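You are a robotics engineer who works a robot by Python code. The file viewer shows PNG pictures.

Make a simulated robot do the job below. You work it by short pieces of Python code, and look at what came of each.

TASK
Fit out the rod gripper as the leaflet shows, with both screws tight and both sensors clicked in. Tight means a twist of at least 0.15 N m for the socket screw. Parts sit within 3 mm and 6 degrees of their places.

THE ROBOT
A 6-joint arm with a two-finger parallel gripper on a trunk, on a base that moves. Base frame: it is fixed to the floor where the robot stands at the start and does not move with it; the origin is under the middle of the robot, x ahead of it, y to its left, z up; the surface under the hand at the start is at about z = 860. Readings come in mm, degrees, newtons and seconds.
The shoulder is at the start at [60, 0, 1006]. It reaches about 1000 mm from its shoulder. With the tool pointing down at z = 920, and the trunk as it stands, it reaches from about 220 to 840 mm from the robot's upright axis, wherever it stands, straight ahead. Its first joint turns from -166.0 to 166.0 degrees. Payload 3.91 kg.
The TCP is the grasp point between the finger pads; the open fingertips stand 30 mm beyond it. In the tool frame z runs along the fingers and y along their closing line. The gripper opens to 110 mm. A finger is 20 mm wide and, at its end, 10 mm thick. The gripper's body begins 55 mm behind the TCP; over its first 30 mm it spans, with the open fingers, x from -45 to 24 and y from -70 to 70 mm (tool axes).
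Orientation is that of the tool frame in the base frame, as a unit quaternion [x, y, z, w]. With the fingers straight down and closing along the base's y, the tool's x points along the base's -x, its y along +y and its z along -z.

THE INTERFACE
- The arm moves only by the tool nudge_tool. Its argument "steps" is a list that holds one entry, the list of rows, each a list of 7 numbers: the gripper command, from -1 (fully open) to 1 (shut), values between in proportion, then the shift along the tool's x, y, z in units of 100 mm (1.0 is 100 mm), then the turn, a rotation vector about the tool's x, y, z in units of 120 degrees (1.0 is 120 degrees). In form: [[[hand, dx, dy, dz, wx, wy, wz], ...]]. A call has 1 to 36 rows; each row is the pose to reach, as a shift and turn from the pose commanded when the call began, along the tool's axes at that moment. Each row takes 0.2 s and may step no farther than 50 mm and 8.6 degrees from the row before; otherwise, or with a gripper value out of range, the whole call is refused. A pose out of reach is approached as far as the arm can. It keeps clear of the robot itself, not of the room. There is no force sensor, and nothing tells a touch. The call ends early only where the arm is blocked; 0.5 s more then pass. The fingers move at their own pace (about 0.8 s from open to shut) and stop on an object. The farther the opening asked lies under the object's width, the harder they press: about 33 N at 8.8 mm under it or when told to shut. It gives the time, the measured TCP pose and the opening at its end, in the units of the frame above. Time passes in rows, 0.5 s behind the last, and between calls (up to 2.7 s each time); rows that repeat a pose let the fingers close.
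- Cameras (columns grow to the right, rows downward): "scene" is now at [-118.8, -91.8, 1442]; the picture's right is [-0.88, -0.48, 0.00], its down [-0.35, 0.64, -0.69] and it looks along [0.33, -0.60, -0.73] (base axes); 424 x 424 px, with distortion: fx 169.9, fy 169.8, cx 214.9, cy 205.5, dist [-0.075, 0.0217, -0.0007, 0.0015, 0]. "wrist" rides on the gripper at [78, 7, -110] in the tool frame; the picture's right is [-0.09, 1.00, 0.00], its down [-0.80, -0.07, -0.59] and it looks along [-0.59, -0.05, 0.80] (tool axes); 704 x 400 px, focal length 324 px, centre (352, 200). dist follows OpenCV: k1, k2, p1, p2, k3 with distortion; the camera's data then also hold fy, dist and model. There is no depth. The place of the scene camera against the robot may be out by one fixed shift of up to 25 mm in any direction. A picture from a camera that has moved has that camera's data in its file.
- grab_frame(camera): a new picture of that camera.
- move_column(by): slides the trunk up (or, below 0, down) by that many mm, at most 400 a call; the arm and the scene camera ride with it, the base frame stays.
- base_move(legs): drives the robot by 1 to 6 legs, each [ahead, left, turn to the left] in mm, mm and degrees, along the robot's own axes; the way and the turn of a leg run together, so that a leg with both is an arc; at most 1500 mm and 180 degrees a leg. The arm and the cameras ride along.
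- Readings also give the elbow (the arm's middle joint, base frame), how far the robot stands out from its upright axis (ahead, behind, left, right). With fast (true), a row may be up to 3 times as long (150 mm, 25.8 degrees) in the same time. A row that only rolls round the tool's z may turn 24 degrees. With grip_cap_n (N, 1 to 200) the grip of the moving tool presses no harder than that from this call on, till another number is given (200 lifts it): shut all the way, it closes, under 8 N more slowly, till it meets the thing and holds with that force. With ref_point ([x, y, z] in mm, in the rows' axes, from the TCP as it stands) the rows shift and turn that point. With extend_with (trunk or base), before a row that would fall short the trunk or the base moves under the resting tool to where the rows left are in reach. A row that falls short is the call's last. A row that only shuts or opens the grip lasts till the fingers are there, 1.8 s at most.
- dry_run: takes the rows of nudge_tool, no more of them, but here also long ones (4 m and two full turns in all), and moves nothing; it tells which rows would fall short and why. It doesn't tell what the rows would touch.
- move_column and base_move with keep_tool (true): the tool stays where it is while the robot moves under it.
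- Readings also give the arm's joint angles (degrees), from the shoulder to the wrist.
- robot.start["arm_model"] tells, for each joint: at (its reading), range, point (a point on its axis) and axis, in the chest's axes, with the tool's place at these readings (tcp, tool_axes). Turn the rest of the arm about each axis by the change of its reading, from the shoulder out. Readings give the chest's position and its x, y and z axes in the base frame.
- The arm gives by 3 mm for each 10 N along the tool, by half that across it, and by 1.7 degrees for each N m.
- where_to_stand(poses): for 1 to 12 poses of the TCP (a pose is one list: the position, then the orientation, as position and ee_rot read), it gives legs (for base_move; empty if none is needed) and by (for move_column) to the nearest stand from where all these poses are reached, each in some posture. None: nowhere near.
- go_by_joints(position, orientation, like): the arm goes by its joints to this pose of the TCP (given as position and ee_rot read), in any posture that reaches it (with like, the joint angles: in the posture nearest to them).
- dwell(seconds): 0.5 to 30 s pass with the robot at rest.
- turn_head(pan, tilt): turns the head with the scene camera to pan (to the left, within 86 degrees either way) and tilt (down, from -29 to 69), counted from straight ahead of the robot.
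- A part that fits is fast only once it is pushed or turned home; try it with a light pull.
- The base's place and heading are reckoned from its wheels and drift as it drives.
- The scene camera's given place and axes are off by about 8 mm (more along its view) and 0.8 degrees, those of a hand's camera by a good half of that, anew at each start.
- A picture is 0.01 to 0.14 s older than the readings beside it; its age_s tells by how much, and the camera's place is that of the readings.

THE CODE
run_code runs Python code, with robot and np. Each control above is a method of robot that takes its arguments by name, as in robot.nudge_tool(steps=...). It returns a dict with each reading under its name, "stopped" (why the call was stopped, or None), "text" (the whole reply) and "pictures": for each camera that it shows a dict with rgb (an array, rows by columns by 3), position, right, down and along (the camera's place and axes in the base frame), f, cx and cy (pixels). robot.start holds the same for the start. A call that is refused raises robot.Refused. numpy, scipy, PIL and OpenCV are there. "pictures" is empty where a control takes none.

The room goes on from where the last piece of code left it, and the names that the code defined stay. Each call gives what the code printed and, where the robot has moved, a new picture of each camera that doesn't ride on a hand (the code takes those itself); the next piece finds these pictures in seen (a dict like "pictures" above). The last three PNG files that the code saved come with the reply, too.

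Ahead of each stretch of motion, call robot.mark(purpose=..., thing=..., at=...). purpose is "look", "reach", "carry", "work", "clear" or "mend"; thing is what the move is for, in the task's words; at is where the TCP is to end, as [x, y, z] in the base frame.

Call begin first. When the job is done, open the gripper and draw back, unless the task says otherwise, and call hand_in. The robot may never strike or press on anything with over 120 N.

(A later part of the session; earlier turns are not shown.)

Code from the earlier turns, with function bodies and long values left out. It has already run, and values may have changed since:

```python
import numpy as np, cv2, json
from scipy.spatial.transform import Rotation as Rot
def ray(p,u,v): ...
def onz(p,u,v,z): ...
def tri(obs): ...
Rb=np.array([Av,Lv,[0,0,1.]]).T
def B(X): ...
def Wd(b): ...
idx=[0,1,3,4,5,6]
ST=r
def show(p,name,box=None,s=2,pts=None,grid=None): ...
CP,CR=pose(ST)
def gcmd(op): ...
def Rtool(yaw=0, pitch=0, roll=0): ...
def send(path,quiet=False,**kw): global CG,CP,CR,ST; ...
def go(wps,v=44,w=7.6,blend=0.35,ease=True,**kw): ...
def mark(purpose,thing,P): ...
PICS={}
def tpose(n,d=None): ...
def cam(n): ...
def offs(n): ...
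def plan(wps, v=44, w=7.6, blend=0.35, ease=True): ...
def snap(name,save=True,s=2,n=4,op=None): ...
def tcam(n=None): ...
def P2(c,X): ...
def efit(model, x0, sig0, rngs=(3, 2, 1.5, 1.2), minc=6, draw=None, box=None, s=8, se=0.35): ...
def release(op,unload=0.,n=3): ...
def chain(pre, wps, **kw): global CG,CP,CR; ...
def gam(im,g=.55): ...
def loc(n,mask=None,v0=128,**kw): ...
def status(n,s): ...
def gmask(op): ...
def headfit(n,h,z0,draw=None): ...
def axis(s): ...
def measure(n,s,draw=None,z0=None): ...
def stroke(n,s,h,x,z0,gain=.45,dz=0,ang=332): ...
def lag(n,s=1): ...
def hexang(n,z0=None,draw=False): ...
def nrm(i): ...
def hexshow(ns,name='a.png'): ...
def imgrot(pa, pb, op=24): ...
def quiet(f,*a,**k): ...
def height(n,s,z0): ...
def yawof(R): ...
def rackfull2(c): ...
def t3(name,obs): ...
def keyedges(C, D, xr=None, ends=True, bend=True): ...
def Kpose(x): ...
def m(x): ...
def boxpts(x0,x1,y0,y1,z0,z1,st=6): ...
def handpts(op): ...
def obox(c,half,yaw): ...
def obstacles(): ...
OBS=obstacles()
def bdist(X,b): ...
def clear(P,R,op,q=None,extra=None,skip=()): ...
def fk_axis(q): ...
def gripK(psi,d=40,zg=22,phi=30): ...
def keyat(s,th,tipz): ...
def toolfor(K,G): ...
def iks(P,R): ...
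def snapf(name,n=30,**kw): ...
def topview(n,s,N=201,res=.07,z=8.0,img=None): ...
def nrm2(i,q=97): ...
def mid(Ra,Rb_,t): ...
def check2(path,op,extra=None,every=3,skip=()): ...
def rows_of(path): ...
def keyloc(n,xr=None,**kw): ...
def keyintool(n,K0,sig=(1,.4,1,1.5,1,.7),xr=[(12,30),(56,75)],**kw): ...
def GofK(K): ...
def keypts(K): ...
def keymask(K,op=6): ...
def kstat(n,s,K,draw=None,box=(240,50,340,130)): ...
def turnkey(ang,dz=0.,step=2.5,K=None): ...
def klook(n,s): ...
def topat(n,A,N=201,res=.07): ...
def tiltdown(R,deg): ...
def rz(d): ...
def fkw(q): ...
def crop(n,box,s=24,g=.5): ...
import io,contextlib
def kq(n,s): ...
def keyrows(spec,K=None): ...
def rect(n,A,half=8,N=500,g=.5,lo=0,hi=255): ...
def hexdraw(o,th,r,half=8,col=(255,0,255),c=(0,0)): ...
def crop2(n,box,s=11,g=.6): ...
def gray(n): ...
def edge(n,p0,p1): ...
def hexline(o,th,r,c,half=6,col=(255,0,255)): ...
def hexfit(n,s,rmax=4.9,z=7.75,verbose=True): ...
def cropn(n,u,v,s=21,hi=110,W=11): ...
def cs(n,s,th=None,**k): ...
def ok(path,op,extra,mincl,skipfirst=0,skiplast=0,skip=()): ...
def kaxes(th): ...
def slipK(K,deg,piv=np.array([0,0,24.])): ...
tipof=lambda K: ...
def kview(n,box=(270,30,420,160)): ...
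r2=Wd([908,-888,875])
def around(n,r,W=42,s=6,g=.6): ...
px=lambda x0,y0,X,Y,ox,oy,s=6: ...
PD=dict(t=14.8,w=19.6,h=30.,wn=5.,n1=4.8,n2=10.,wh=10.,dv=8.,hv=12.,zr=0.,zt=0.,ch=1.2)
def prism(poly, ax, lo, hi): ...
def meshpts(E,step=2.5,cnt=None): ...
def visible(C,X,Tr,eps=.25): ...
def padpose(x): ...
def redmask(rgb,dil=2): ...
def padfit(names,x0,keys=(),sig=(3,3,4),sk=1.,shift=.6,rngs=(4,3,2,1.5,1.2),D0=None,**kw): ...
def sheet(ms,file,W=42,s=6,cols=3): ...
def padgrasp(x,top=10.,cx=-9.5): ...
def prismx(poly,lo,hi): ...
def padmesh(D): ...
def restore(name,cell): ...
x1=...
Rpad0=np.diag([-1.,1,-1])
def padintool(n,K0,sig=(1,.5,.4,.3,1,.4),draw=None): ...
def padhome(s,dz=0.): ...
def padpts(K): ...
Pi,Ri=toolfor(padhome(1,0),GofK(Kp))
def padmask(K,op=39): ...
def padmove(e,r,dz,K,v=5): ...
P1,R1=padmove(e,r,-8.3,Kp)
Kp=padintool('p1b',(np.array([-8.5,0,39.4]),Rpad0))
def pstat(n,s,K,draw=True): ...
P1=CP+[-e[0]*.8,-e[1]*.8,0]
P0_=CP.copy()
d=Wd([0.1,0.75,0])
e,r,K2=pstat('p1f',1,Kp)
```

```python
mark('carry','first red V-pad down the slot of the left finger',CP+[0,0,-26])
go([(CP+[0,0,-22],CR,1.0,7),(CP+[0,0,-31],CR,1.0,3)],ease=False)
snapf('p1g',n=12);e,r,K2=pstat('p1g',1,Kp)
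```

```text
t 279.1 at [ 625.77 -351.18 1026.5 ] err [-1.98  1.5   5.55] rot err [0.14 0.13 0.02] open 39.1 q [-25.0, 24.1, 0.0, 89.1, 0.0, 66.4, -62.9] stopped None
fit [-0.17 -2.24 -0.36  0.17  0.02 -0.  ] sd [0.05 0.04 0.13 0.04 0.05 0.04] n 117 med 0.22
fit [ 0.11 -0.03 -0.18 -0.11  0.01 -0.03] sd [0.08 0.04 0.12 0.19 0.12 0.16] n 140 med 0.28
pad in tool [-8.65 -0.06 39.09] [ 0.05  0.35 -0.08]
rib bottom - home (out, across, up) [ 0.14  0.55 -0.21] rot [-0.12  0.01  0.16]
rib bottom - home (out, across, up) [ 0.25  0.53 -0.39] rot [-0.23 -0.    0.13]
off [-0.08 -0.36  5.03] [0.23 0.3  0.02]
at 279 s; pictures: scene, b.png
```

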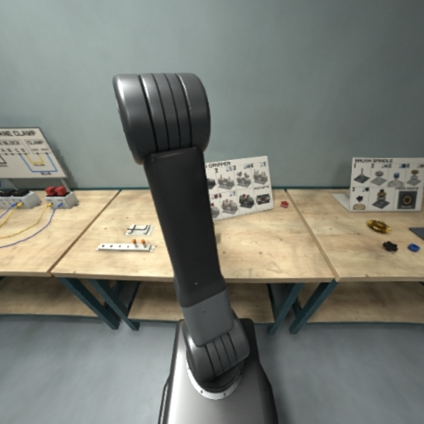

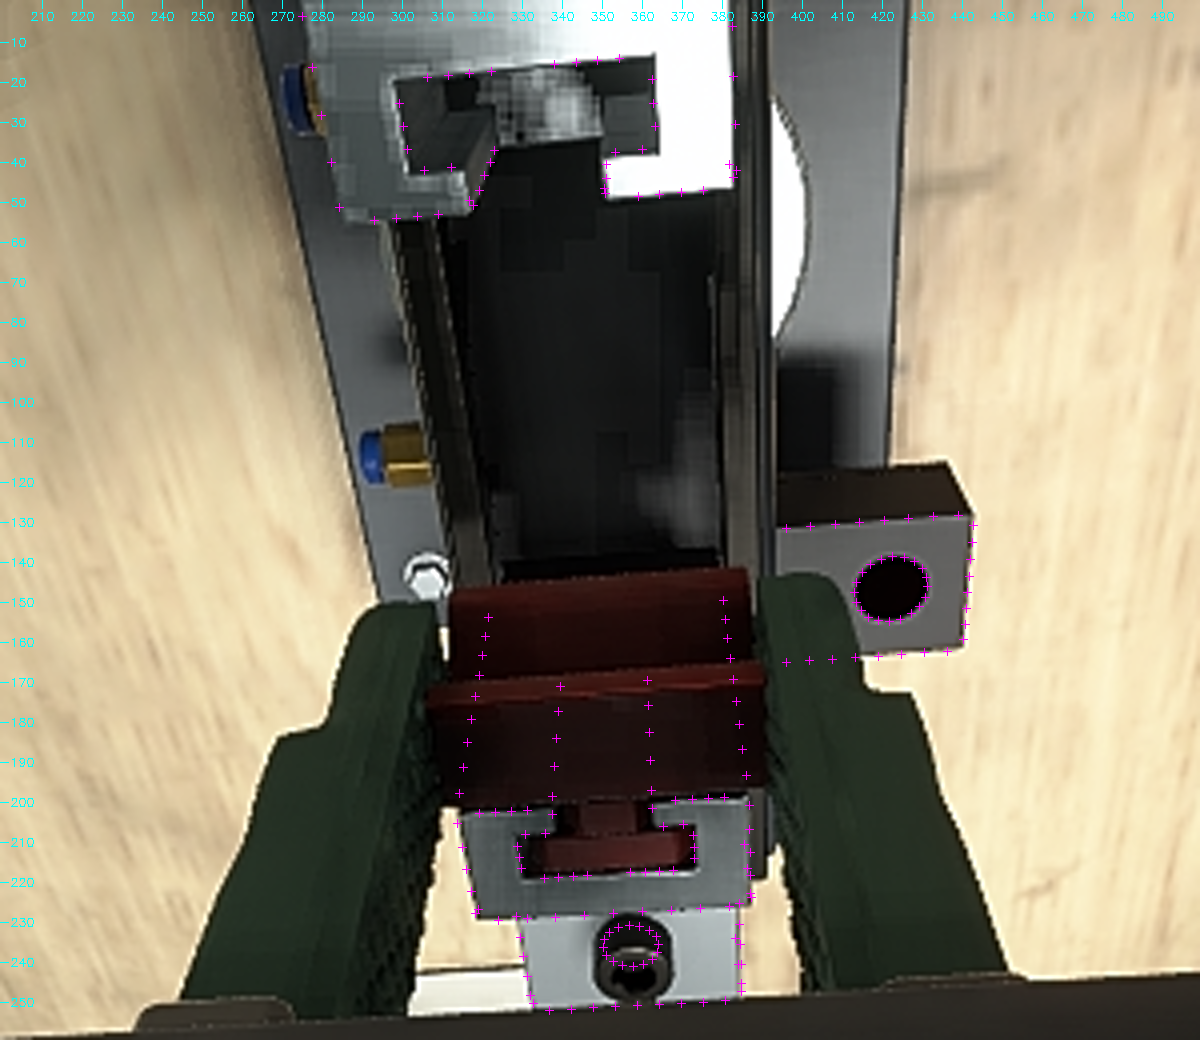

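```python
def padsil(c,x,S=2):
    o,R=padpose(x);_,Tr=padmesh(PD);uv=P2(c,Tr.reshape(-1,3)@R.T+o).reshape(-1,3,2);m=np.zeros((400,704),np.uint8)
    for t in uv: cv2.fillConvexPoly(m,np.round(t*16).astype(np.int32),1,shift=4)
    return m
nm2=['pin2f','pin2d','fix1','kl0','kl4']
cs2=[cam(n) for n in nm2];rm=[]
for c in cs2:
    m=redmask(c['rgb'],0);uv=P2(c,np.array([r2]))[0];n_,lab,st,cen=cv2.connectedComponentsWithStats(m);k=1+np.argmax([st[i,4]/(1+(np.linalg.norm(cen[i]-uv)/25)**4) for i in range(1,n_)]);rm.append((lab==k).astype(np.uint8));print(cen[k],st[k,4])
Xc,_=tri([(c,*np.argwhere(m).mean(0)[::-1]) for c,m in zip(cs2,rm)]);print(B(Xc),_)
print([B(onz(c,*np.argwhere(m).mean(0)[::-1],876)).round(0) for c,m in zip(cs2,rm)])
from scipy.optimize import minimize
def cost(x): return sum(((padsil(c,x)>0)!=(m>0)).sum()/m.sum() for c,m in zip(cs2,rm))
c0=B(onz(cs2[2],*np.argwhere(rm[2]).mean(0)[::-1],876))
res=[]
for y0 in (-20,-45,-70):
    f=minimize(cost,[c0[0],c0[1],y0],method='Nelder-Mead',options=dict(initial_simplex=np.array([c0[0],c0[1],y0])+np.vstack([np.zeros(3),np.eye(3)*8]),xatol=.3,fatol=.005));res.append((f.fun,f.x));print(f.fun,f.x)
x2=min(res,key=lambda r:r[0])[1]
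with contextlib.redirect_stdout(io.StringIO()): x2,_,ms=padfit(nm2,x2,sig=(4,4,5),shift=1.5,rngs=(2,1.5,1.2))
print(x2);sheet(ms,'a.png',W=35,s=7)
```

```text
[ 16.95 321.89] 1095
[ 33.18 304.69] 1103
[ 57.95 299.76] 770
[433.98 181.9 ] 227
[438.69 177.6 ] 231
[ 880.72 -894.63  874.34] [array([-2.3,  0.8]), array([1. , 0.4]), array([0.6, 0.4]), array([-0.2,  0.1]), array([-0.6,  0.3])]
[array([ 877., -887.,  876.]), array([ 878., -893.,  876.]), array([ 878., -892.,  876.]), array([ 879., -891.,  876.]), array([ 881., -894.,  876.])]
0.6293191048158505 [ 884.64 -894.96  -21.69]
0.6280565626074577 [ 882.52 -895.88  -43.9 ]
0.6609441340318661 [ 882.72 -898.27  -51.97]
[ 882.29 -894.21  -39.01]
at 279 s; pictures: a.png
```

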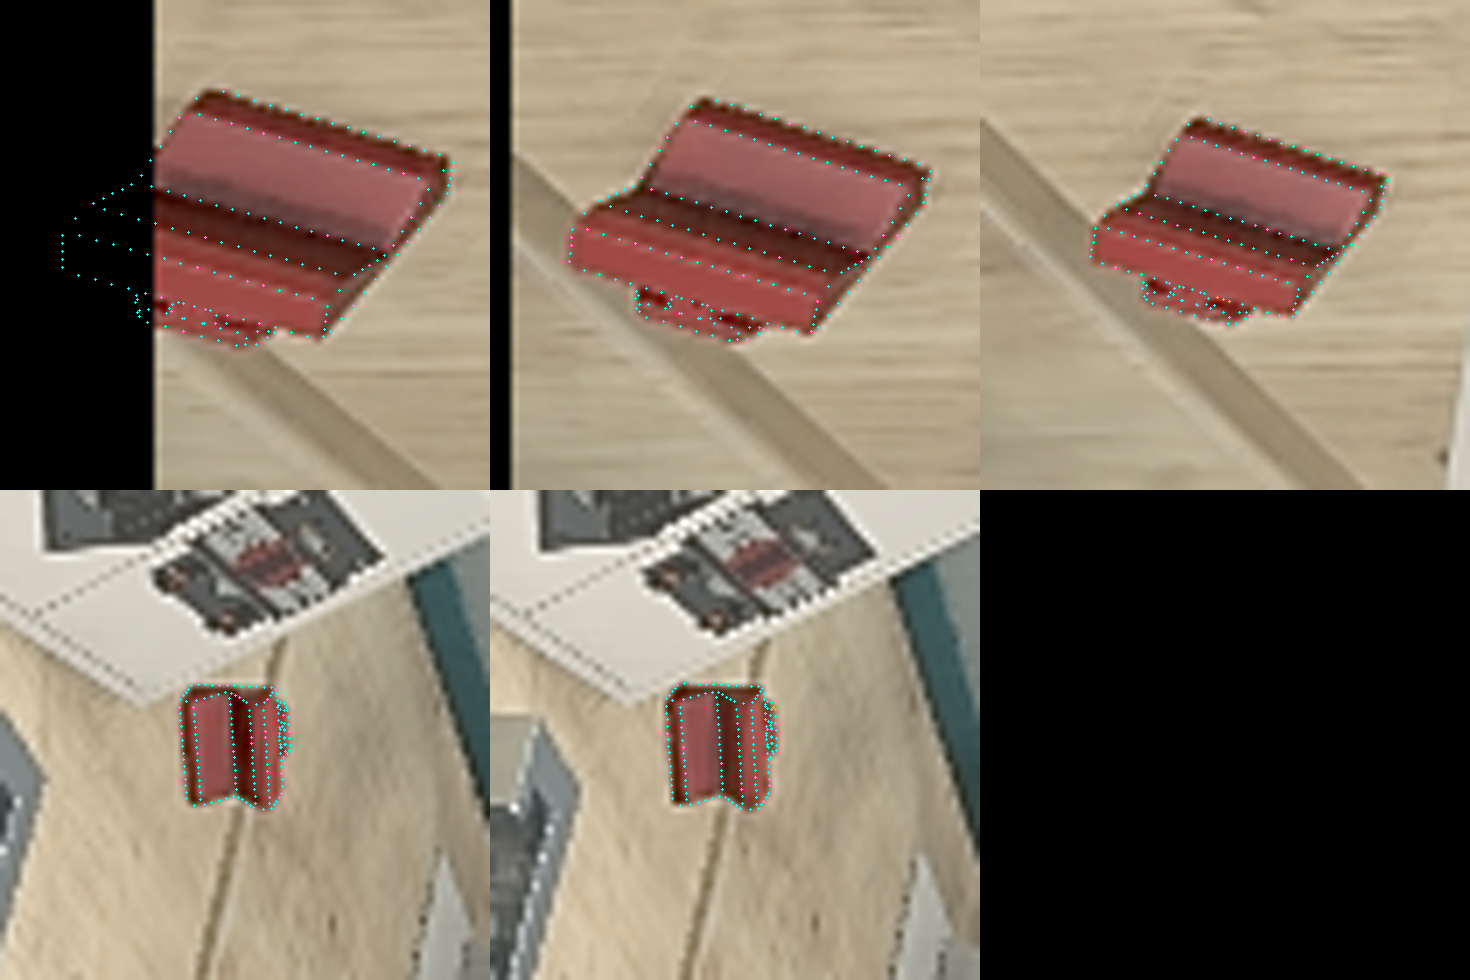

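```python
print(B(OBS['leaf'][0]),OBS['leaf'][1],[B(OBS['leaf'][2][:,i]) for i in range(3)])
for s in (1,):
    o_,R_=padhome(s);OBS['padL']=(o_+R_@[-7.4,0,14.6],np.array([7.5,19.7,14.7]),R_)
def padgrasp(x,pitch=0.,cx=-9.0,depth=20.):
    o,R=padpose(x);Rt=Rtool(x[2],pitch);ctr=o+R@[cx,0,PD['h']-depth/2]
    return ctr-Rt@[0,0,30-depth/2],Rt
for pitch in (0,5,10,15,20):
    Pg,Rg=padgrasp(x2,pitch)
    for dz in (0,40):
        qs=iks(Pg-Rg[:,2]*dz,Rg);print(pitch,dz,B(Pg).round(0),[q[idx].round(0) for q in qs],clear(Pg-Rg[:,2]*dz,Rg,56,qs[0]) if qs else '')
print(ST.get('chest'),[k for k in ST.keys()])
```

```text
[ 880.27 -600.98  990.49] [213.6  155.66   4.  ] [array([ 0.29, -0.96,  0.  ]), array([0.48, 0.14, 0.87]), array([-0.83, -0.25,  0.5 ])]
0 0 [ 875. -889.  900.] [] 
0 40 [ 875. -889.  900.] [] 
5 0 [ 874. -887.  900.] [array([26., 77., 13., -1., 85., 13.])] {'fing': (8.8, 'table'), 'body': (13.5, 'leaf'), 'back': (24.8, 'leaf'), 'cam': (62.6, 'leaf'), 'wrist': (68.1, 'leaf'), 'arm': (43.6, 'leaf')}
5 40 [ 874. -887.  900.] [array([26., 75., 12., -1., 89., 13.])] {'fing': (29.4, 'leaf'), 'body': (30.9, 'leaf'), 'back': (42.1, 'leaf'), 'cam': (84.1, 'leaf'), 'wrist': (86.9, 'leaf'), 'arm': (65.1, 'leaf')}
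10 0 [ 873. -886.  899.] [array([26., 72., 23., -2., 75., 14.])] {'fing': (8.0, 'table'), 'body': (12.9, 'leaf'), 'back': (25.1, 'leaf'), 'cam': (64.8, 'leaf'), 'wrist': (69.9, 'leaf'), 'arm': (51.6, 'leaf')}
10 40 [ 873. -886.  899.] [array([26., 69., 24., -2., 77., 14.])] {'fing': (27.5, 'leaf'), 'body': (31.3, 'leaf'), 'back': (42.9, 'leaf'), 'cam': (87.7, 'leaf'), 'wrist': (91.1, 'leaf'), 'arm': (74.6, 'leaf')}
15 0 [ 871. -885.  899.] [array([26., 69., 32., -4., 65., 15.])] {'fing': (7.3, 'table'), 'body': (13.3, 'leaf'), 'back': (25.2, 'leaf'), 'cam': (66.2, 'leaf'), 'wrist': (73.4, 'leaf'), 'arm': (58.8, 'leaf')}
15 40 [ 871. -885.  899.] [array([25., 65., 33., -4., 67., 15.])] {'fing': (25.9, 'leaf'), 'body': (31.9, 'leaf'), 'back': (44.1, 'leaf'), 'cam': (90.5, 'leaf'), 'wrist': (97.1, 'leaf'), 'arm': (83.0, 'leaf')}
20 0 [ 870. -884.  898.] [array([25., 66., 39., -6., 56., 17.])] {'fing': (6.8, 'table'), 'body': (12.9, 'leaf'), 'back': (26.1, 'leaf'), 'cam': (67.1, 'leaf'), 'wrist': (78.0, 'leaf'), 'arm': (64.9, 'leaf')}
20 40 [ 870. -884.  898.] [array([25., 62., 41., -6., 58., 17.])] {'fing': (24.6, 'leaf'), 'body': (32.9, 'leaf'), 'back': (45.8, 'leaf'), 'cam': (92.5, 'leaf'), 'wrist': (103.4, 'leaf'), 'arm': (90.4, 'leaf')}
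None ['stopped', 'text', 't', 'position', 'ee_rot', 'opening', 'joint angles', 'elbow', "joints allow a turn about the tool's z of", 'trunk travel left (down, up)', 'robot x, y, heading', 'stands out', 'chest position', 'chest axes', 'head pan, tilt', 'pictures']
at 279 s; pictures: none, as the robot has not moved
```

```python
Pg,Rg=padgrasp(x2,15);Phov=Pg-Rg[:,2]*50;g54=gcmd(54)
pre=release(54,unload=4.,n=3)
P0_=CP.copy()
wps=[(P0_+[0,0,36],CR,g54,18),(P0_+Wd([5,-50,62]),mid(CR,Rg,.1),g54),(Wd([700,-640,1075]),mid(CR,Rg,.6),g54),(Pg-Rg[:,2]*110+Wd([-20,0,0]),mid(CR,Rg,.97),g54),(Phov,Rg,g54,25)]
path=chain(pre,wps);check2(path,54,None,every=2)
if ok(path,54,None,15,7):
    d=robot.dry_run(steps=[rows_of(path[:36])]);print(d['text'][:300])
    if d['text'].startswith('every row'):
        mark('clear','first red V-pad',wps[0][0]);send(path[:7])
        snap('p1h',save=False,n=3)
        mark('reach','second red V-pad',Pg);send(path[7:])
        snapf('p2a',n=10);show(PICS['p2a'],'a.png',s=2);show(gam(PICS['p1h']['rgb'],.7),'b.png',box=(230,60,470,260),s=5)
```

```text
0 [ 628. -353. 1025.] [-25.  24.  89.  -0.  66. -63.] 0.0 dq 0 fing (6.8, 'padL')
2 [ 628. -353. 1025.] [-25.  24.  89.  -0.  66. -63.] 0.0 dq 0 fing (6.8, 'padL')
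4 [ 628. -353. 1031.] [-25.  24.  89.  -0.  67. -63.] 0.0 dq 1 fing (6.9, 'padL')
6 [ 629. -364. 1063.] [-23.  21.  86.  -0.  71. -62.] 0.0 dq 2 fing (16.9, 'padL')
8 [ 638. -420. 1082.] [-16.  19.  86.  -0.  72. -54.] 0.0 dq 4 fing (34.4, 'fix2')
10 [ 653. -475. 1081.] [ -9.  20.  86.  -0.  70. -47.] 0.0 dq 4 fing (36.5, 'fix1')
12 [ 669. -530. 1079.] [ -2.  21.  84.  -0.  68. -40.] 0.0 dq 4 fing (64.4, 'fix0')
14 [ 684. -584. 1077.] [  5.  24.  81.  -0.  66. -31.] 0.0 dq 4 fing (98.9, 'fix0')
16 [ 701. -640. 1074.] [ 10.  27.  78.  -1.  65. -22.] 0.0 dq 5 fing (148.0, 'fix0')
18 [ 740. -710. 1054.] [ 16.  35.  69.  -1.  64. -14.] 0.0 dq 5 fing (133.6, 'leaf')
20 [ 780. -780. 1032.] [21. 44. 58. -2. 65. -3.] 0.0 dq 6 fing (101.2, 'leaf')
22 [ 820. -851. 1010.] [25. 54. 44. -3. 68.  8.] 0.0 dq 8 fing (70.9, 'leaf')
24 [ 847. -873.  973.] [26. 61. 36. -4. 68. 13.] 0.0 dq 3 fing (43.8, 'leaf')
26 [ 861. -877.  947.] [25. 64. 33. -4. 68. 15.] 0.0 dq 1 fing (29.1, 'leaf')
rows 27 clear 29.1 dq 8.0 ikerr 0.0 end q [25. 64. 33. -4. 68. 15.]
every row is in reach
t 281.3 at [ 628.67 -364.11 1063.6 ] err [-0.2  -0.24  0.84] rot err [ 0.01 -0.17  0.34] open 54.3 q [-23.5, 21.2, 0.0, 86.3, -0.1, 71.6, -61.8] stopped None
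t 286.5 at [ 859.95 -875.72  946.9 ] err [-1.28  1.42 -0.3 ] rot err [0.1  0.05 0.13] open 54.3 q [25.3, 63.2, 0.0, 35.1, -3.8, 67.1, 15.0] stopped None
at 287 s; pictures: scene, a.png, b.png
```

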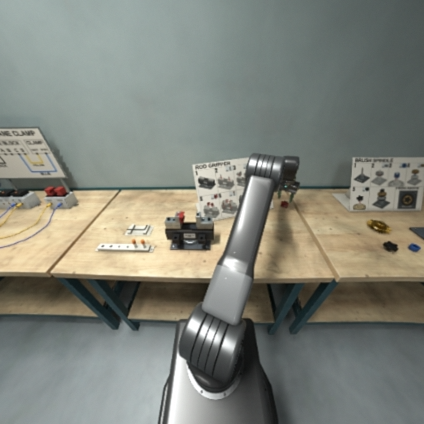

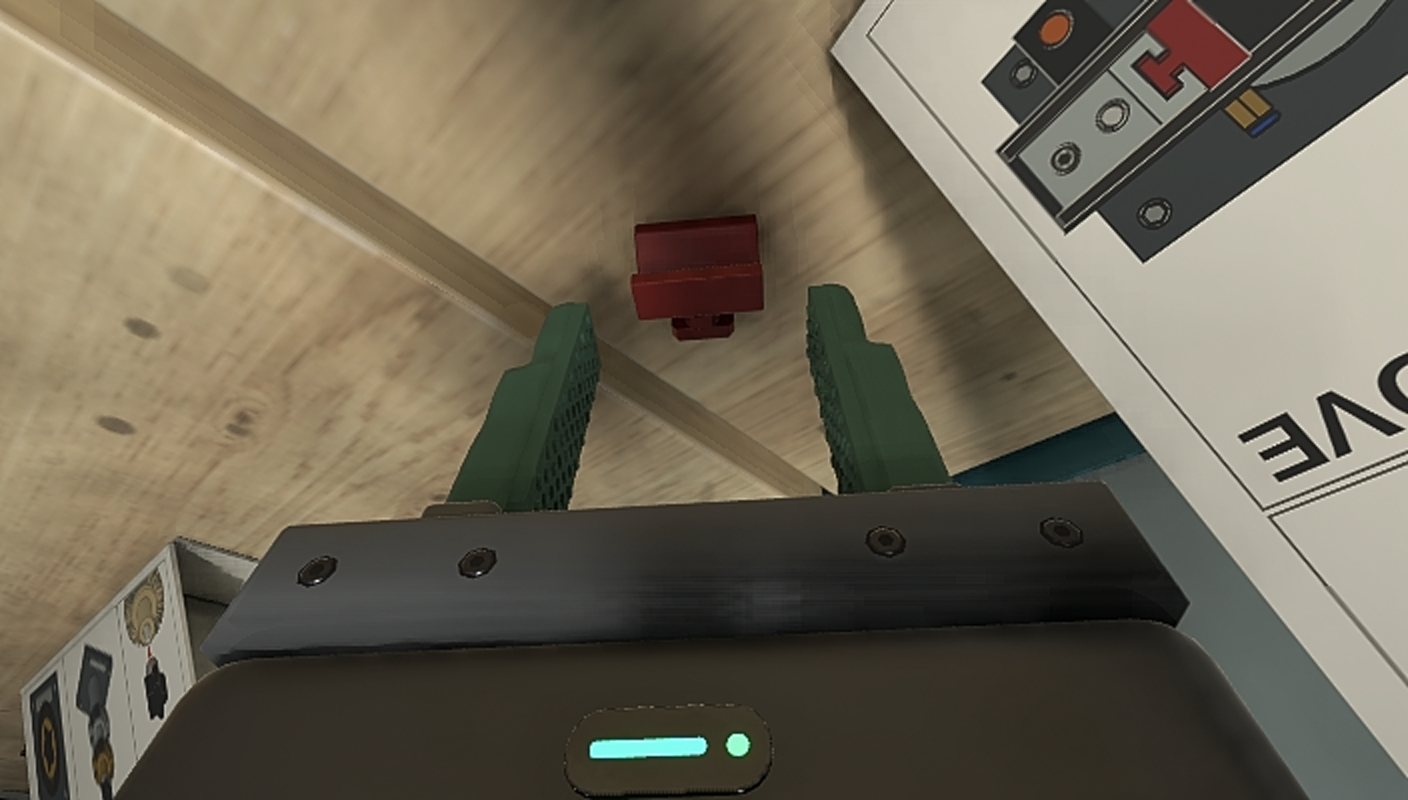

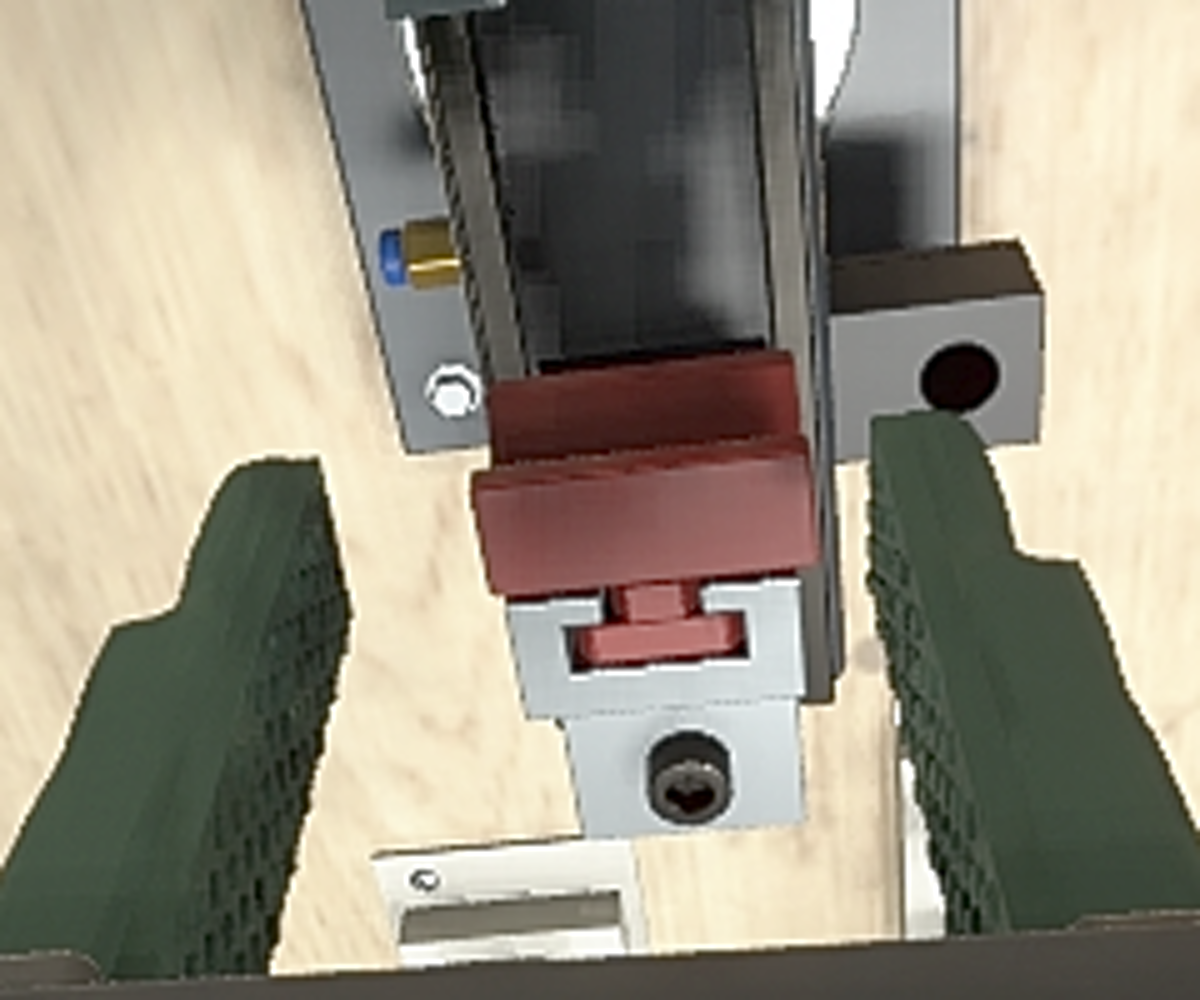

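```python
c=cam('p2a');print('leaf corner',B(onz(c,415.5,26,861)))
# edge plane through the camera; nearest distance of the hand at the grasp to the edge line
A_=onz(c,415.5,26,861);d1=ray(c,703,355);nrm_=np.cross(A_-c['position'],d1);nrm_/=np.linalg.norm(nrm_)
up=OBS['leaf'][2][:,1];print('model edge dir off plane (deg)',np.degrees(np.arcsin(up@nrm_)))
up2=up-nrm_*(up@nrm_);up2/=np.linalg.norm(up2);edgeP=A_+np.linspace(0,300,151)[:,None]*up2
x2b,_,ms=padfit(['p2a'],x2,sig=(4,4,5),shift=.01,rngs=(4,3,2,1.5,1.2));sheet(ms,'a.png',W=45,s=9,cols=1)
o,ro=offs('p2a');print(x2b,B(o),B(np.degrees(ro)))
Pg,Rg=padgrasp(x2b,15)
for n_,X in handpts(54).items():
    Xw=X@Rg.T+Pg;print(n_,np.linalg.norm(Xw[:,None]-edgeP[None],axis=2).min().round(1))
# scale check: free height fit
c['mask']=redmask(c['rgb']);c['rgb']=gam(c['rgb'],.7);E,Tr=padmesh(PD);(X,T),_=meshpts(E);o_,R_=padpose(x2b);v=meshvis(R_.T@(c['position']-o_),X,Tr)
xx=efit(lambda x:[(c,X[v]@(Rb@rz(x2b[2]+x[3])).T+o_+Wd(x[:3]),T[v]@R_.T)],np.zeros(4),(3,3,3,3),rngs=(1.5,1.2))
```

```text
leaf corner [ 860.16 -825.6   861.  ]
model edge dir off plane (deg) 1.6972216277063086
fit [ 881.35 -894.8   -38.04   -0.      0.     -0.  ] sd [0.07 0.06 0.28 0.01 0.01 0.01] n 67 med 0.38
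[ 881.35 -894.8   -38.04] [-0.92  0.77  0.08] [ 0.25 -0.24  0.2 ]
fing 27.6
body 14.4
back 27.3
cam 69.1
wrist 74.0
fit [ 1.25 -1.06 -2.19 -0.11] sd [0.24 0.22 0.4  0.24] n 73 med 0.35
at 287 s; pictures: a.png
```

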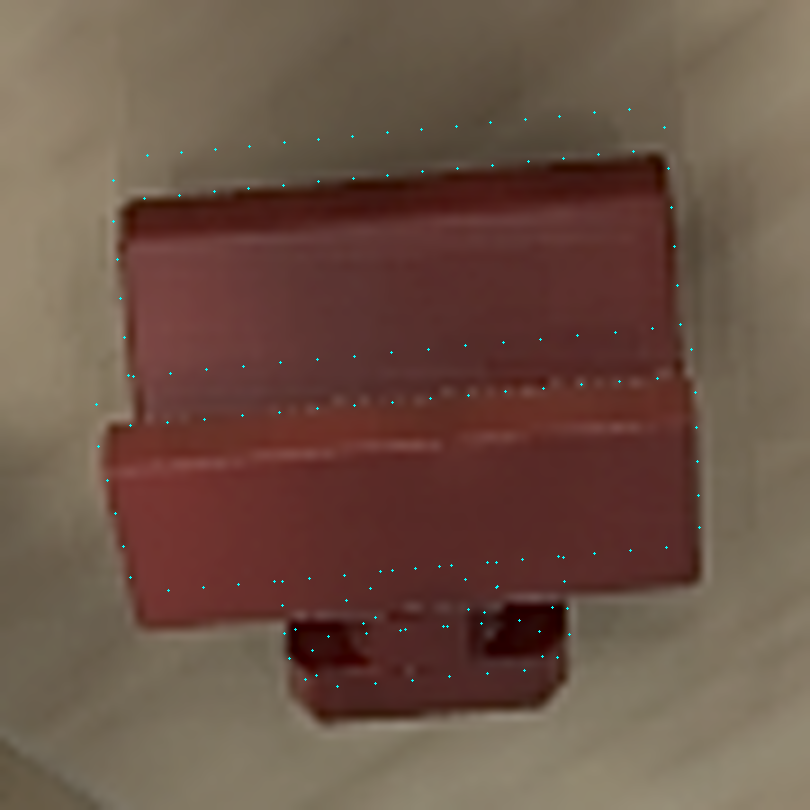

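```python
xs=x2b+[4.3*np.cos(np.radians(-38)),4.3*np.sin(np.radians(-38)),0]
x2b,_,ms=padfit(['p2a'],xs,sig=(4,4,5),shift=.01,rngs=(2,1.5,1.2));sheet(ms,'a.png',W=45,s=9,cols=1)
o_,R_=padpose(x2b);v=meshvis(R_.T@(c['position']-o_),X,Tr)
xx=efit(lambda x:[(c,X[v]@(Rb@rz(x2b[2]+x[3])).T+o_+Wd(x[:3]),T[v]@R_.T)],np.zeros(4),(3,3,3,3),rngs=(1.5,1.2))
Pg,Rg=padgrasp(x2b,15)
for n_,X_ in handpts(54).items():
    Xw=X_@Rg.T+Pg;print(n_,np.linalg.norm(Xw[:,None]-edgeP[None],axis=2).min().round(1))
```

```text
fit [ 884.22 -897.29  -38.5    -0.      0.      0.  ] sd [0.04 0.04 0.17 0.01 0.01 0.01] n 134 med 0.24
fit [-0.49  0.45  0.85 -0.1 ] sd [0.16 0.15 0.25 0.17] n 133 med 0.22
fing 30.3
body 13.5
back 26.4
cam 65.8
wrist 72.8
at 287 s; pictures: a.png
```

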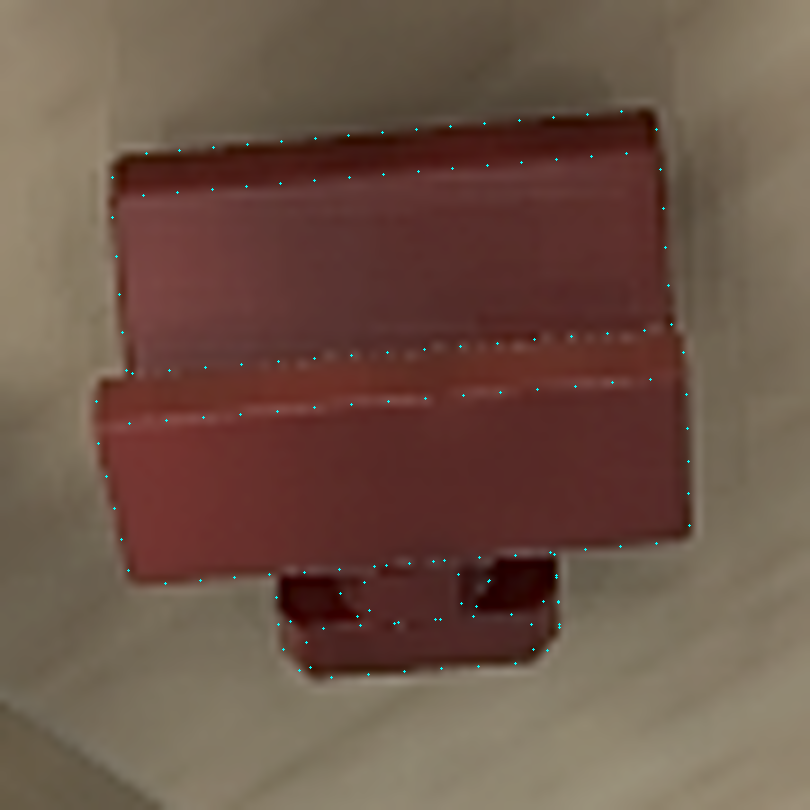

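```python
Pg,Rg=padgrasp(x2b+[-.3,.3,0],15,cx=-9.3);Pc=Pg-o+[0,0,0.]
path=plan([(Pc-Rg[:,2]*14,Rg,g54,18),(Pc,Rg,g54,9)])+[(Pc,Rg,1.0)]
send(path)
snapf('p2b',n=12)
P_,R_=tpose('p2b');o_,Rp=padpose(x2b);Ke=(R_.T@(o_+[0,0,.5]-P_),R_.T@Rp);print('expected',Ke[0],np.degrees(Rot.from_matrix(Ke[1]@Rpad0.T).as_rotvec()))
ry=np.degrees(Rot.from_matrix(Ke[1]@Rpad0.T).as_rotvec())[1]
Kp=padintool('p2b',(np.array([Ke[0][0],0,Ke[0][2]]),Rot.from_euler('y',ry,degrees=True).as_matrix()@Rpad0),sig=(1.5,.5,1,.3,.6,.4),draw='a.png')
```

```text
t 289.2 at [ 871.74 -889.36  899.9 ] err [-1.77 -0.61  1.07] rot err [ 0.05 -0.02  0.1 ] open 39.2 q [25.8, 68.6, 0.0, 31.8, -3.5, 64.9, 14.1] stopped None
expected [-3.63  0.13 41.41] [ 0.3  14.96  0.11]
fit [ 0.66 -0.05 -1.23  0.16 -1.11 -0.17] sd [0.1  0.03 0.17 0.18 0.14 0.14] n 191 med 0.24
pad in tool [-3.35 -0.1  40.14] [ 0.19 13.85 -0.15]
at 289 s; pictures: scene, a.png
```

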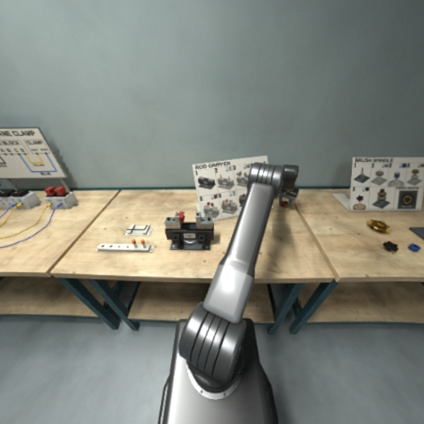

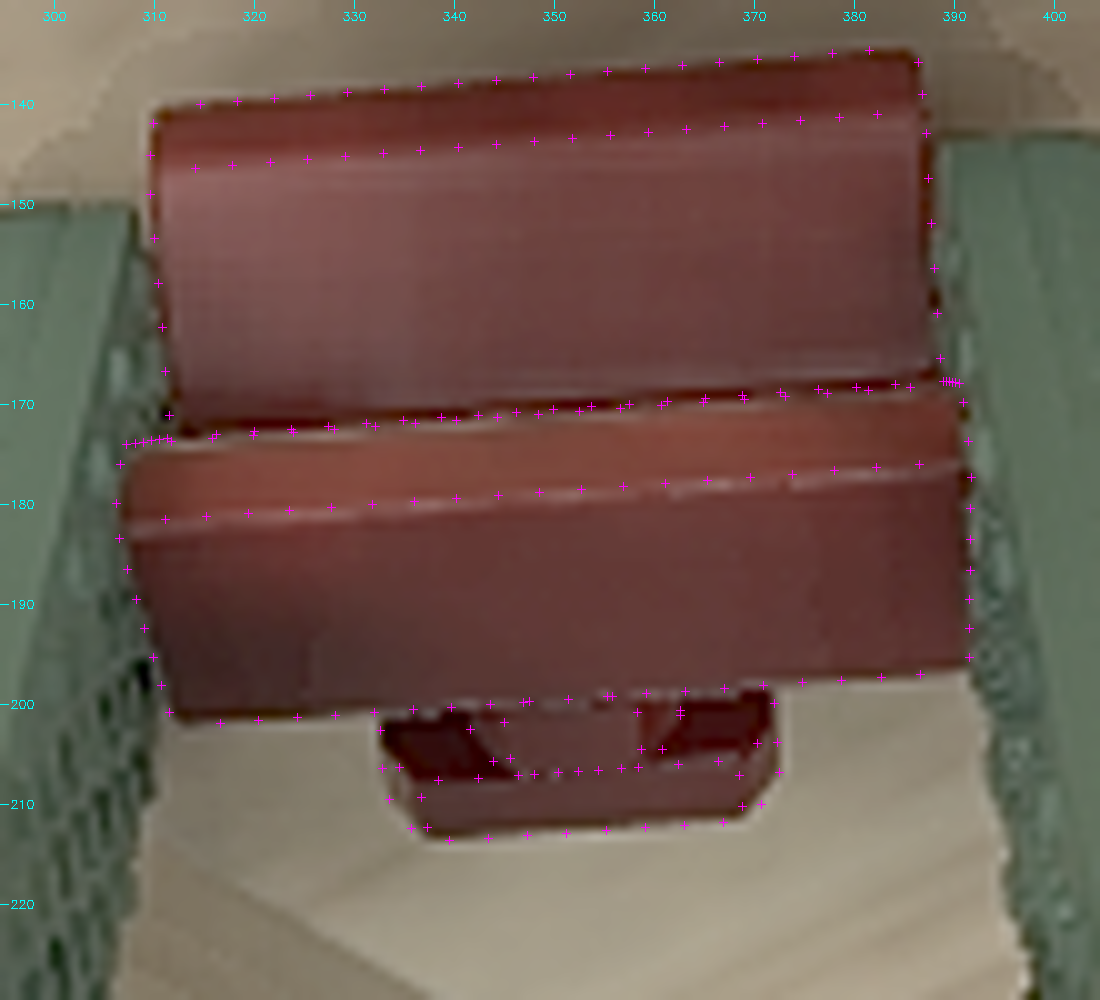

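```python
keys=['t','w','h','wn','n1','n2','wh','dv','hv','ch']
E,Tr=padmesh(PD);(X,T),cn=meshpts(E,2.5)
items=[]
for n in ('p1a','s1j2','s1j3','k17','f2c','f2d'):
    c=cam(n);items.append((n,c,*padpose(x1),.3))
items.append(('p2a',cam('p2a'),*padpose(x2b),2.))
items.append(('p1b',tcam('p1b'),np.array([-8.75,-.07,39.27]),Rot.from_euler('y',.2,degrees=True).as_matrix()@Rpad0,1.5))
items.append(('p2b',tcam('p2b'),Kp[0]+[.3,0,0],Rot.from_rotvec(np.radians([.2,14.9,-.1])).as_matrix()@Rpad0,1.5))
vis=[]
for n,c,o_,R_,sg in items:
    c['mask']=redmask(c['rgb']);c['rgb']=gam(c['rgb'],.75);vis.append(meshvis(R_.T@(c['position']-o_),X,Tr))
def mj(x):
    D=dict(PD);D.update(zip(keys,x[:10]));(X,T),_=meshpts(padmesh(D)[0],cnt=cn)
    return [(c,X[v]@R_.T+o_+x[10+3*i:13+3*i],T[v]@R_.T) for i,((n,c,o_,R_,sg),v) in enumerate(zip(items,vis))]
with contextlib.redirect_stdout(io.StringIO()) as f_: xj=efit(mj,[PD[k] for k in keys]+[0]*3*len(items),[.5]*10+sum([[it[4]]*3 for it in items],[]),rngs=(1.5,1.2,1.2),minc=4)
print(f_.getvalue()[-30:]);print(dict(zip(keys,xj[:10].round(2))));print(xj[10:].reshape(-1,3).round(2))
Kp_j=(items[-1][2]+xj[-3:],items[-1][3]);K1_j=(items[-2][2]+xj[-6:-3],items[-2][3]);print(Kp_j[0],K1_j[0])
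for K in (Kp,Kp_j,Ke): print(Ke[1].T@(K[0]+K[1]@[8.3,0,0]))
sheet(mj(xj)[-2:],'a.png',W=47,s=8,cols=2)
```

```text
14 0.04 0.23] n 1377 med 0.22

{'t': np.float64(14.85), 'w': np.float64(19.68), 'h': np.float64(29.43), 'wn': np.float64(5.33), 'n1': np.float64(5.78), 'n2': np.float64(10.79), 'wh': np.float64(10.17), 'dv': np.float64(9.57), 'hv': np.float64(9.58), 'ch': np.float64(2.01)}
[[ 0.01 -0.16  0.31]
 [ 0.33 -0.12  0.06]
 [ 0.06 -0.34  0.08]
 [-0.19 -0.2   0.11]
 [-0.02  0.2   0.03]
 [ 0.12  0.09 -0.14]
 [-0.11  0.64  0.72]
 [-0.04  0.04  0.07]
 [-0.19 -0.01  0.41]]
[-3.24 -0.11 40.55] [-8.79 -0.03 39.34]
[ 21.9    0.16 -37.75]
[ 21.9    0.15 -38.33]
[ 22.49   0.36 -39.07]
at 289 s; pictures: a.png
```

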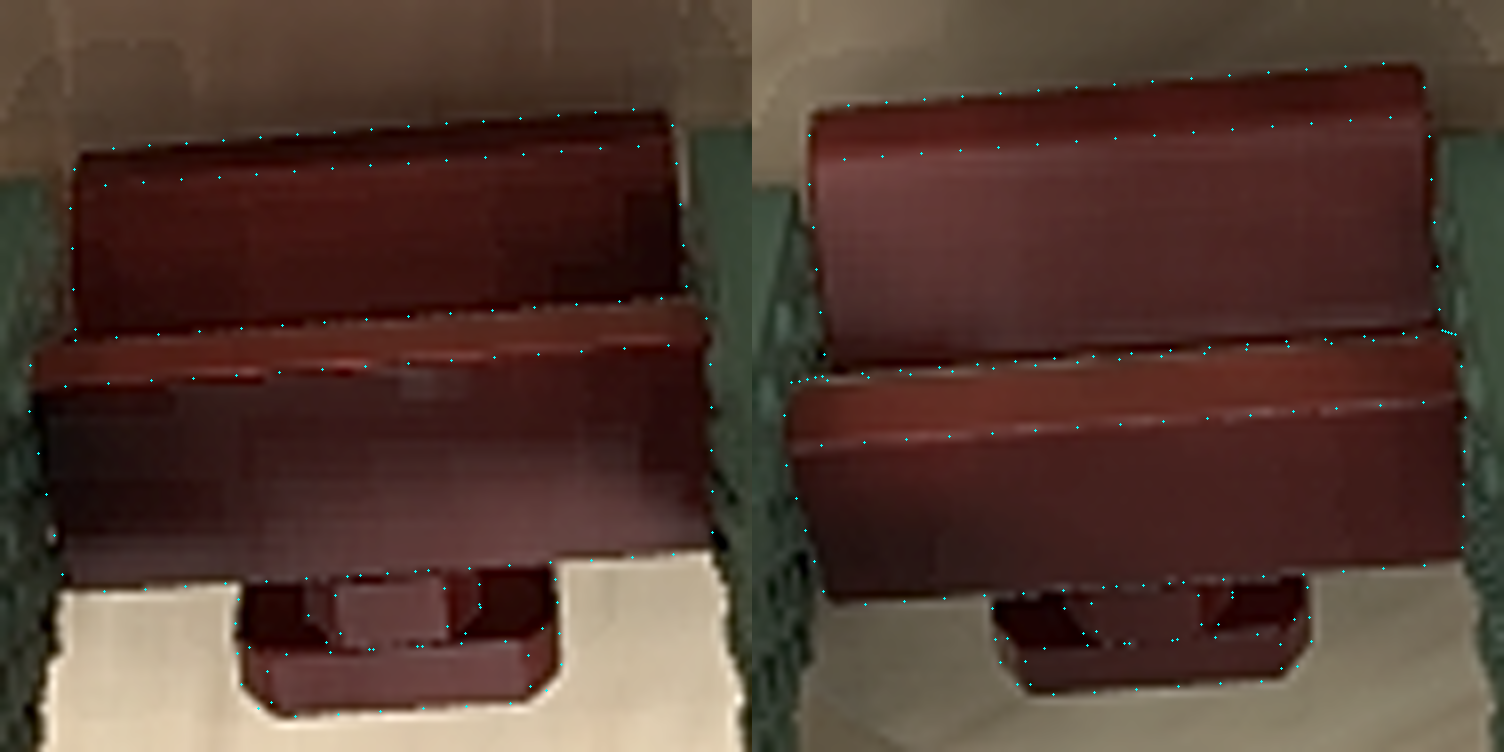

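```python
PD.update(dict(zip(keys,xj[:10])))
Kp=(Kp_j[0],Rot.from_rotvec(np.radians([.2,14.7,-.1])).as_matrix()@Rpad0)
Ph,Rh=toolfor(padhome(-1,PD['h']+7),GofK(Kp));Pi,Ri=toolfor(padhome(-1,0),GofK(Kp))
Ph=Ph-Wd([.7,0,1.])
print(clear(Pi,Ri,39,iks(Pi,Ri)[0]),clear(Pi,Ri,54,iks(Pi,Ri)[0]))
wps=[(CP-CR[:,2]*50,CR,1.0,22),(CP-CR[:,2]*115+Wd([-25,5,0]),mid(CR,Rh,.05),1.0),(Wd([690,-620,1085]),mid(CR,Rh,.6),1.0),(Ph+Wd([3,-25,24]),Rh,1.0),(Ph+[0,0,10],Rh,1.0,18),(Ph,Rh,1.0,8)]
path=plan(wps);check2(path,39,padpts(Kp),every=2)
if ok(path,39,padpts(Kp),5,2):
    mark('carry','second red V-pad into the right finger',Pi)
    send(path)
    snapf('p2c',n=12);e,r,K2=pstat('p2c',-1,Kp)
```

```text
{'fing': (1.6, 'fix2'), 'body': (56.0, 'padL'), 'back': (79.7, 'fix11'), 'cam': (88.7, 'fix11'), 'wrist': (132.0, 'fix8'), 'arm': (142.2, 'fix11')} {'fing': (9.1, 'fix2'), 'body': (56.0, 'padL'), 'back': (79.7, 'fix11'), 'cam': (88.7, 'fix11'), 'wrist': (132.0, 'fix8'), 'arm': (142.2, 'fix11')}
0 [ 872. -888.  906.] [26. 68. 32. -4. 65. 14.] 0.0 dq 0 held (7.2, 'table')
2 [ 863. -881.  946.] [26. 64. 33. -4. 68. 14.] 0.0 dq 2 body (37.4, 'leaf')
4 [ 822. -858. 1011.] [25. 54. 43. -5. 68. 18.] 0.0 dq 5 fing (77.4, 'leaf')
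6 [ 781. -786. 1034.] [20. 44. 59. -9. 64. 34.] 0.0 dq 8 fing (103.3, 'leaf')
8 [ 741. -712. 1057.] [ 13.  35.  71. -12.  64.  51.] 0.0 dq 8 fing (130.7, 'leaf')
10 [ 701. -639. 1079.] [  6.  27.  79. -14.  67.  68.] 0.0 dq 9 cam (156.0, 'fix1')
12 [ 671. -559. 1085.] [ -4.  23.  85. -16.  71.  87.] 0.0 dq 10 held (104.2, 'fix0')
14 [ 646. -477. 1085.] [-15.  21.  87. -15.  75. 106.] 0.0 dq 10 held (55.0, 'fix1')
16 [ 628. -412. 1079.] [-24.  21.  87. -14.  78. 120.] 0.0 dq 4 held (24.3, 'fix1')
18 [ 626. -397. 1063.] [-26.  23.  88. -14.  76. 122.] 0.0 dq 1 held (8.6, 'fix1')
19 [ 626. -397. 1061.] [-26.  23.  89. -14.  76. 122.] 0.0 dq 0 held (6.1, 'fix1')
rows 20 clear 6.1 dq 9.7 ikerr 0.0 end q [-26.  23.  89. -14.  76. 122.]
t 294.2 at [ 626.27 -396.66 1062.8 ] err [0.25 0.28 1.97] rot err [ 0.16 -0.16  0.05] open 39.2 q [-25.6, 22.6, 0.0, 88.2, -13.3, 76.1, 121.7] stopped None
fit [ 1.32  0.77  0.08  0.03 -0.01  0.01] sd [0.12 0.17 0.37 0.07 0.06 0.06] n 70 med 0.19
fit [ 0.06  0.01  0.06 -0.05 -0.1   0.05] sd [0.08 0.04 0.12 0.2  0.13 0.15] n 177 med 0.23
pad in tool [-3.22 -0.08 40.61] [ 0.14 14.6  -0.06]
rib bottom - home (out, across, up) [-0.93  0.03 37.55] rot [0.31 0.04 0.02]
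rib bottom - home (out, across, up) [-0.92  0.   37.6 ] rot [0.25 0.14 0.05]
off [0.54 0.83 2.22] [ 0.13 -0.25  0.05]
at 294 s; pictures: scene, b.png
```

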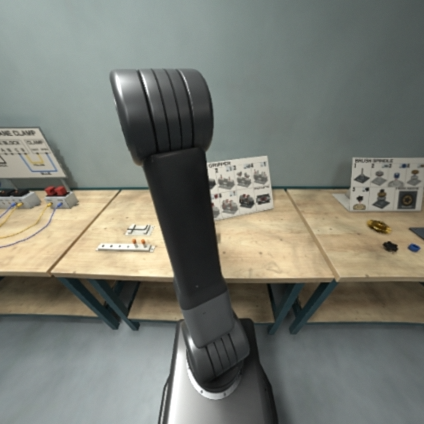

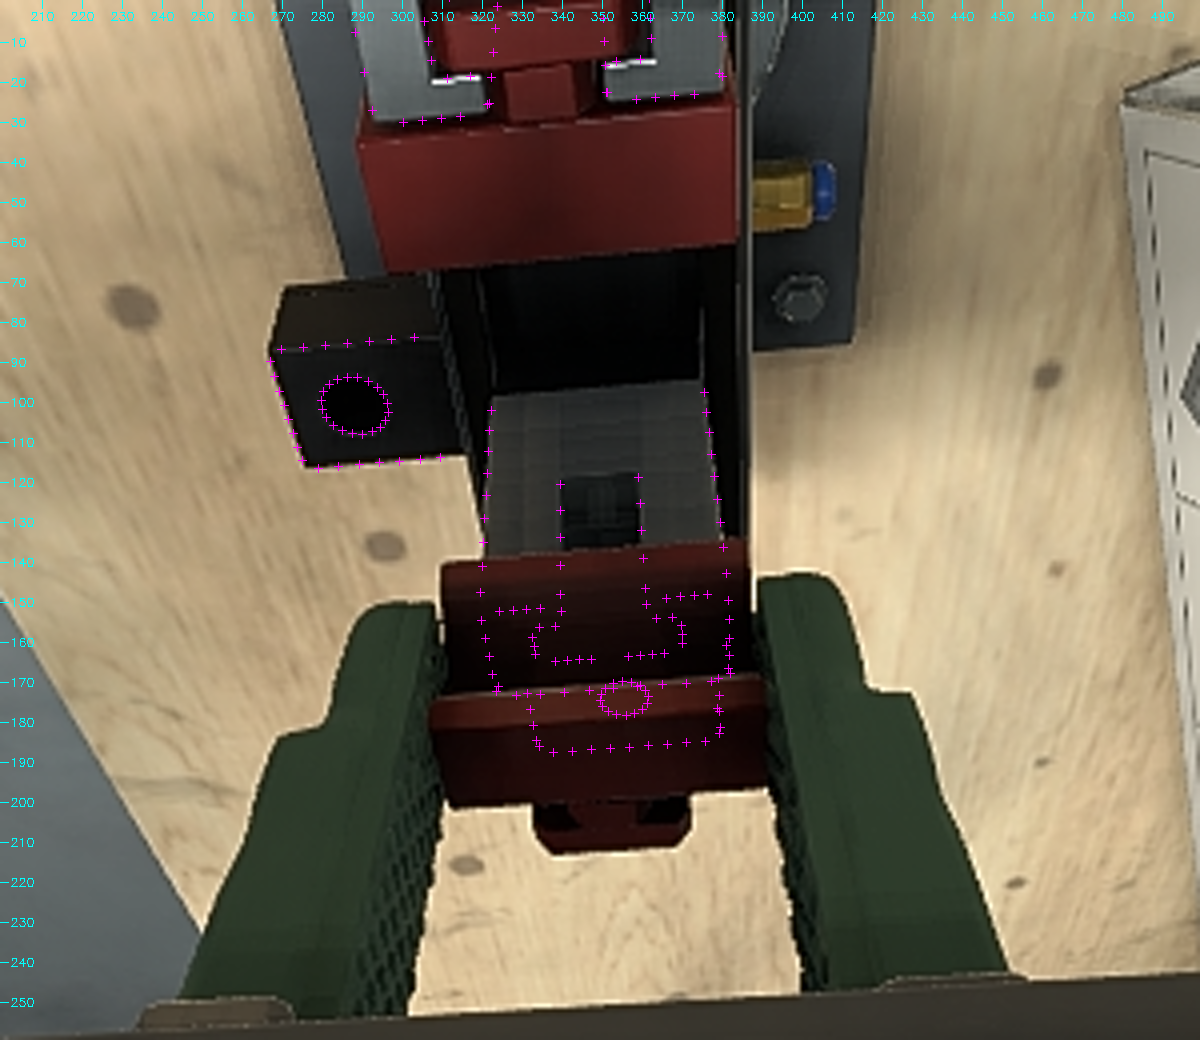

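```python
oh,RhR=padhome(-1);d=-np.array([e[0],e[1],0])+RhR[:,0]*.25
go([(CP+d+[0,0,-3.5],CR,1.0,4),(CP+d+[0,0,-6.6],CR,1.0,3)],ease=False)
snapf('p2d',n=12);e,r,K2=pstat('p2d',-1,Kp)
```

```text
t 295.1 at [ 625.04 -399.   1054.7 ] err [-0.94 -0.88  0.47] rot err [ 0.16 -0.16  0.05] open 39.2 q [-25.5, 22.9, 0.0, 89.0, -13.4, 75.0, 121.8] stopped None
fit [ 0.45  0.47 -0.47  0.06 -0.03 -0.06] sd [0.13 0.16 0.35 0.07 0.06 0.06] n 66 med 0.22
fit [ 0.06  0.01  0.05  0.01 -0.17  0.08] sd [0.08 0.04 0.12 0.2  0.13 0.14] n 177 med 0.24
pad in tool [-3.24 -0.1  40.6 ] [ 0.2  14.53 -0.02]
rib bottom - home (out, across, up) [ 0.41 -0.57 30.53] rot [ 0.22  0.01 -0.01]
rib bottom - home (out, across, up) [ 0.4  -0.57 30.55] rot [0.21 0.17 0.07]
off [-0.02  0.67  1.79] [ 0.17 -0.22  0.07]
at 295 s; pictures: scene, b.png
```

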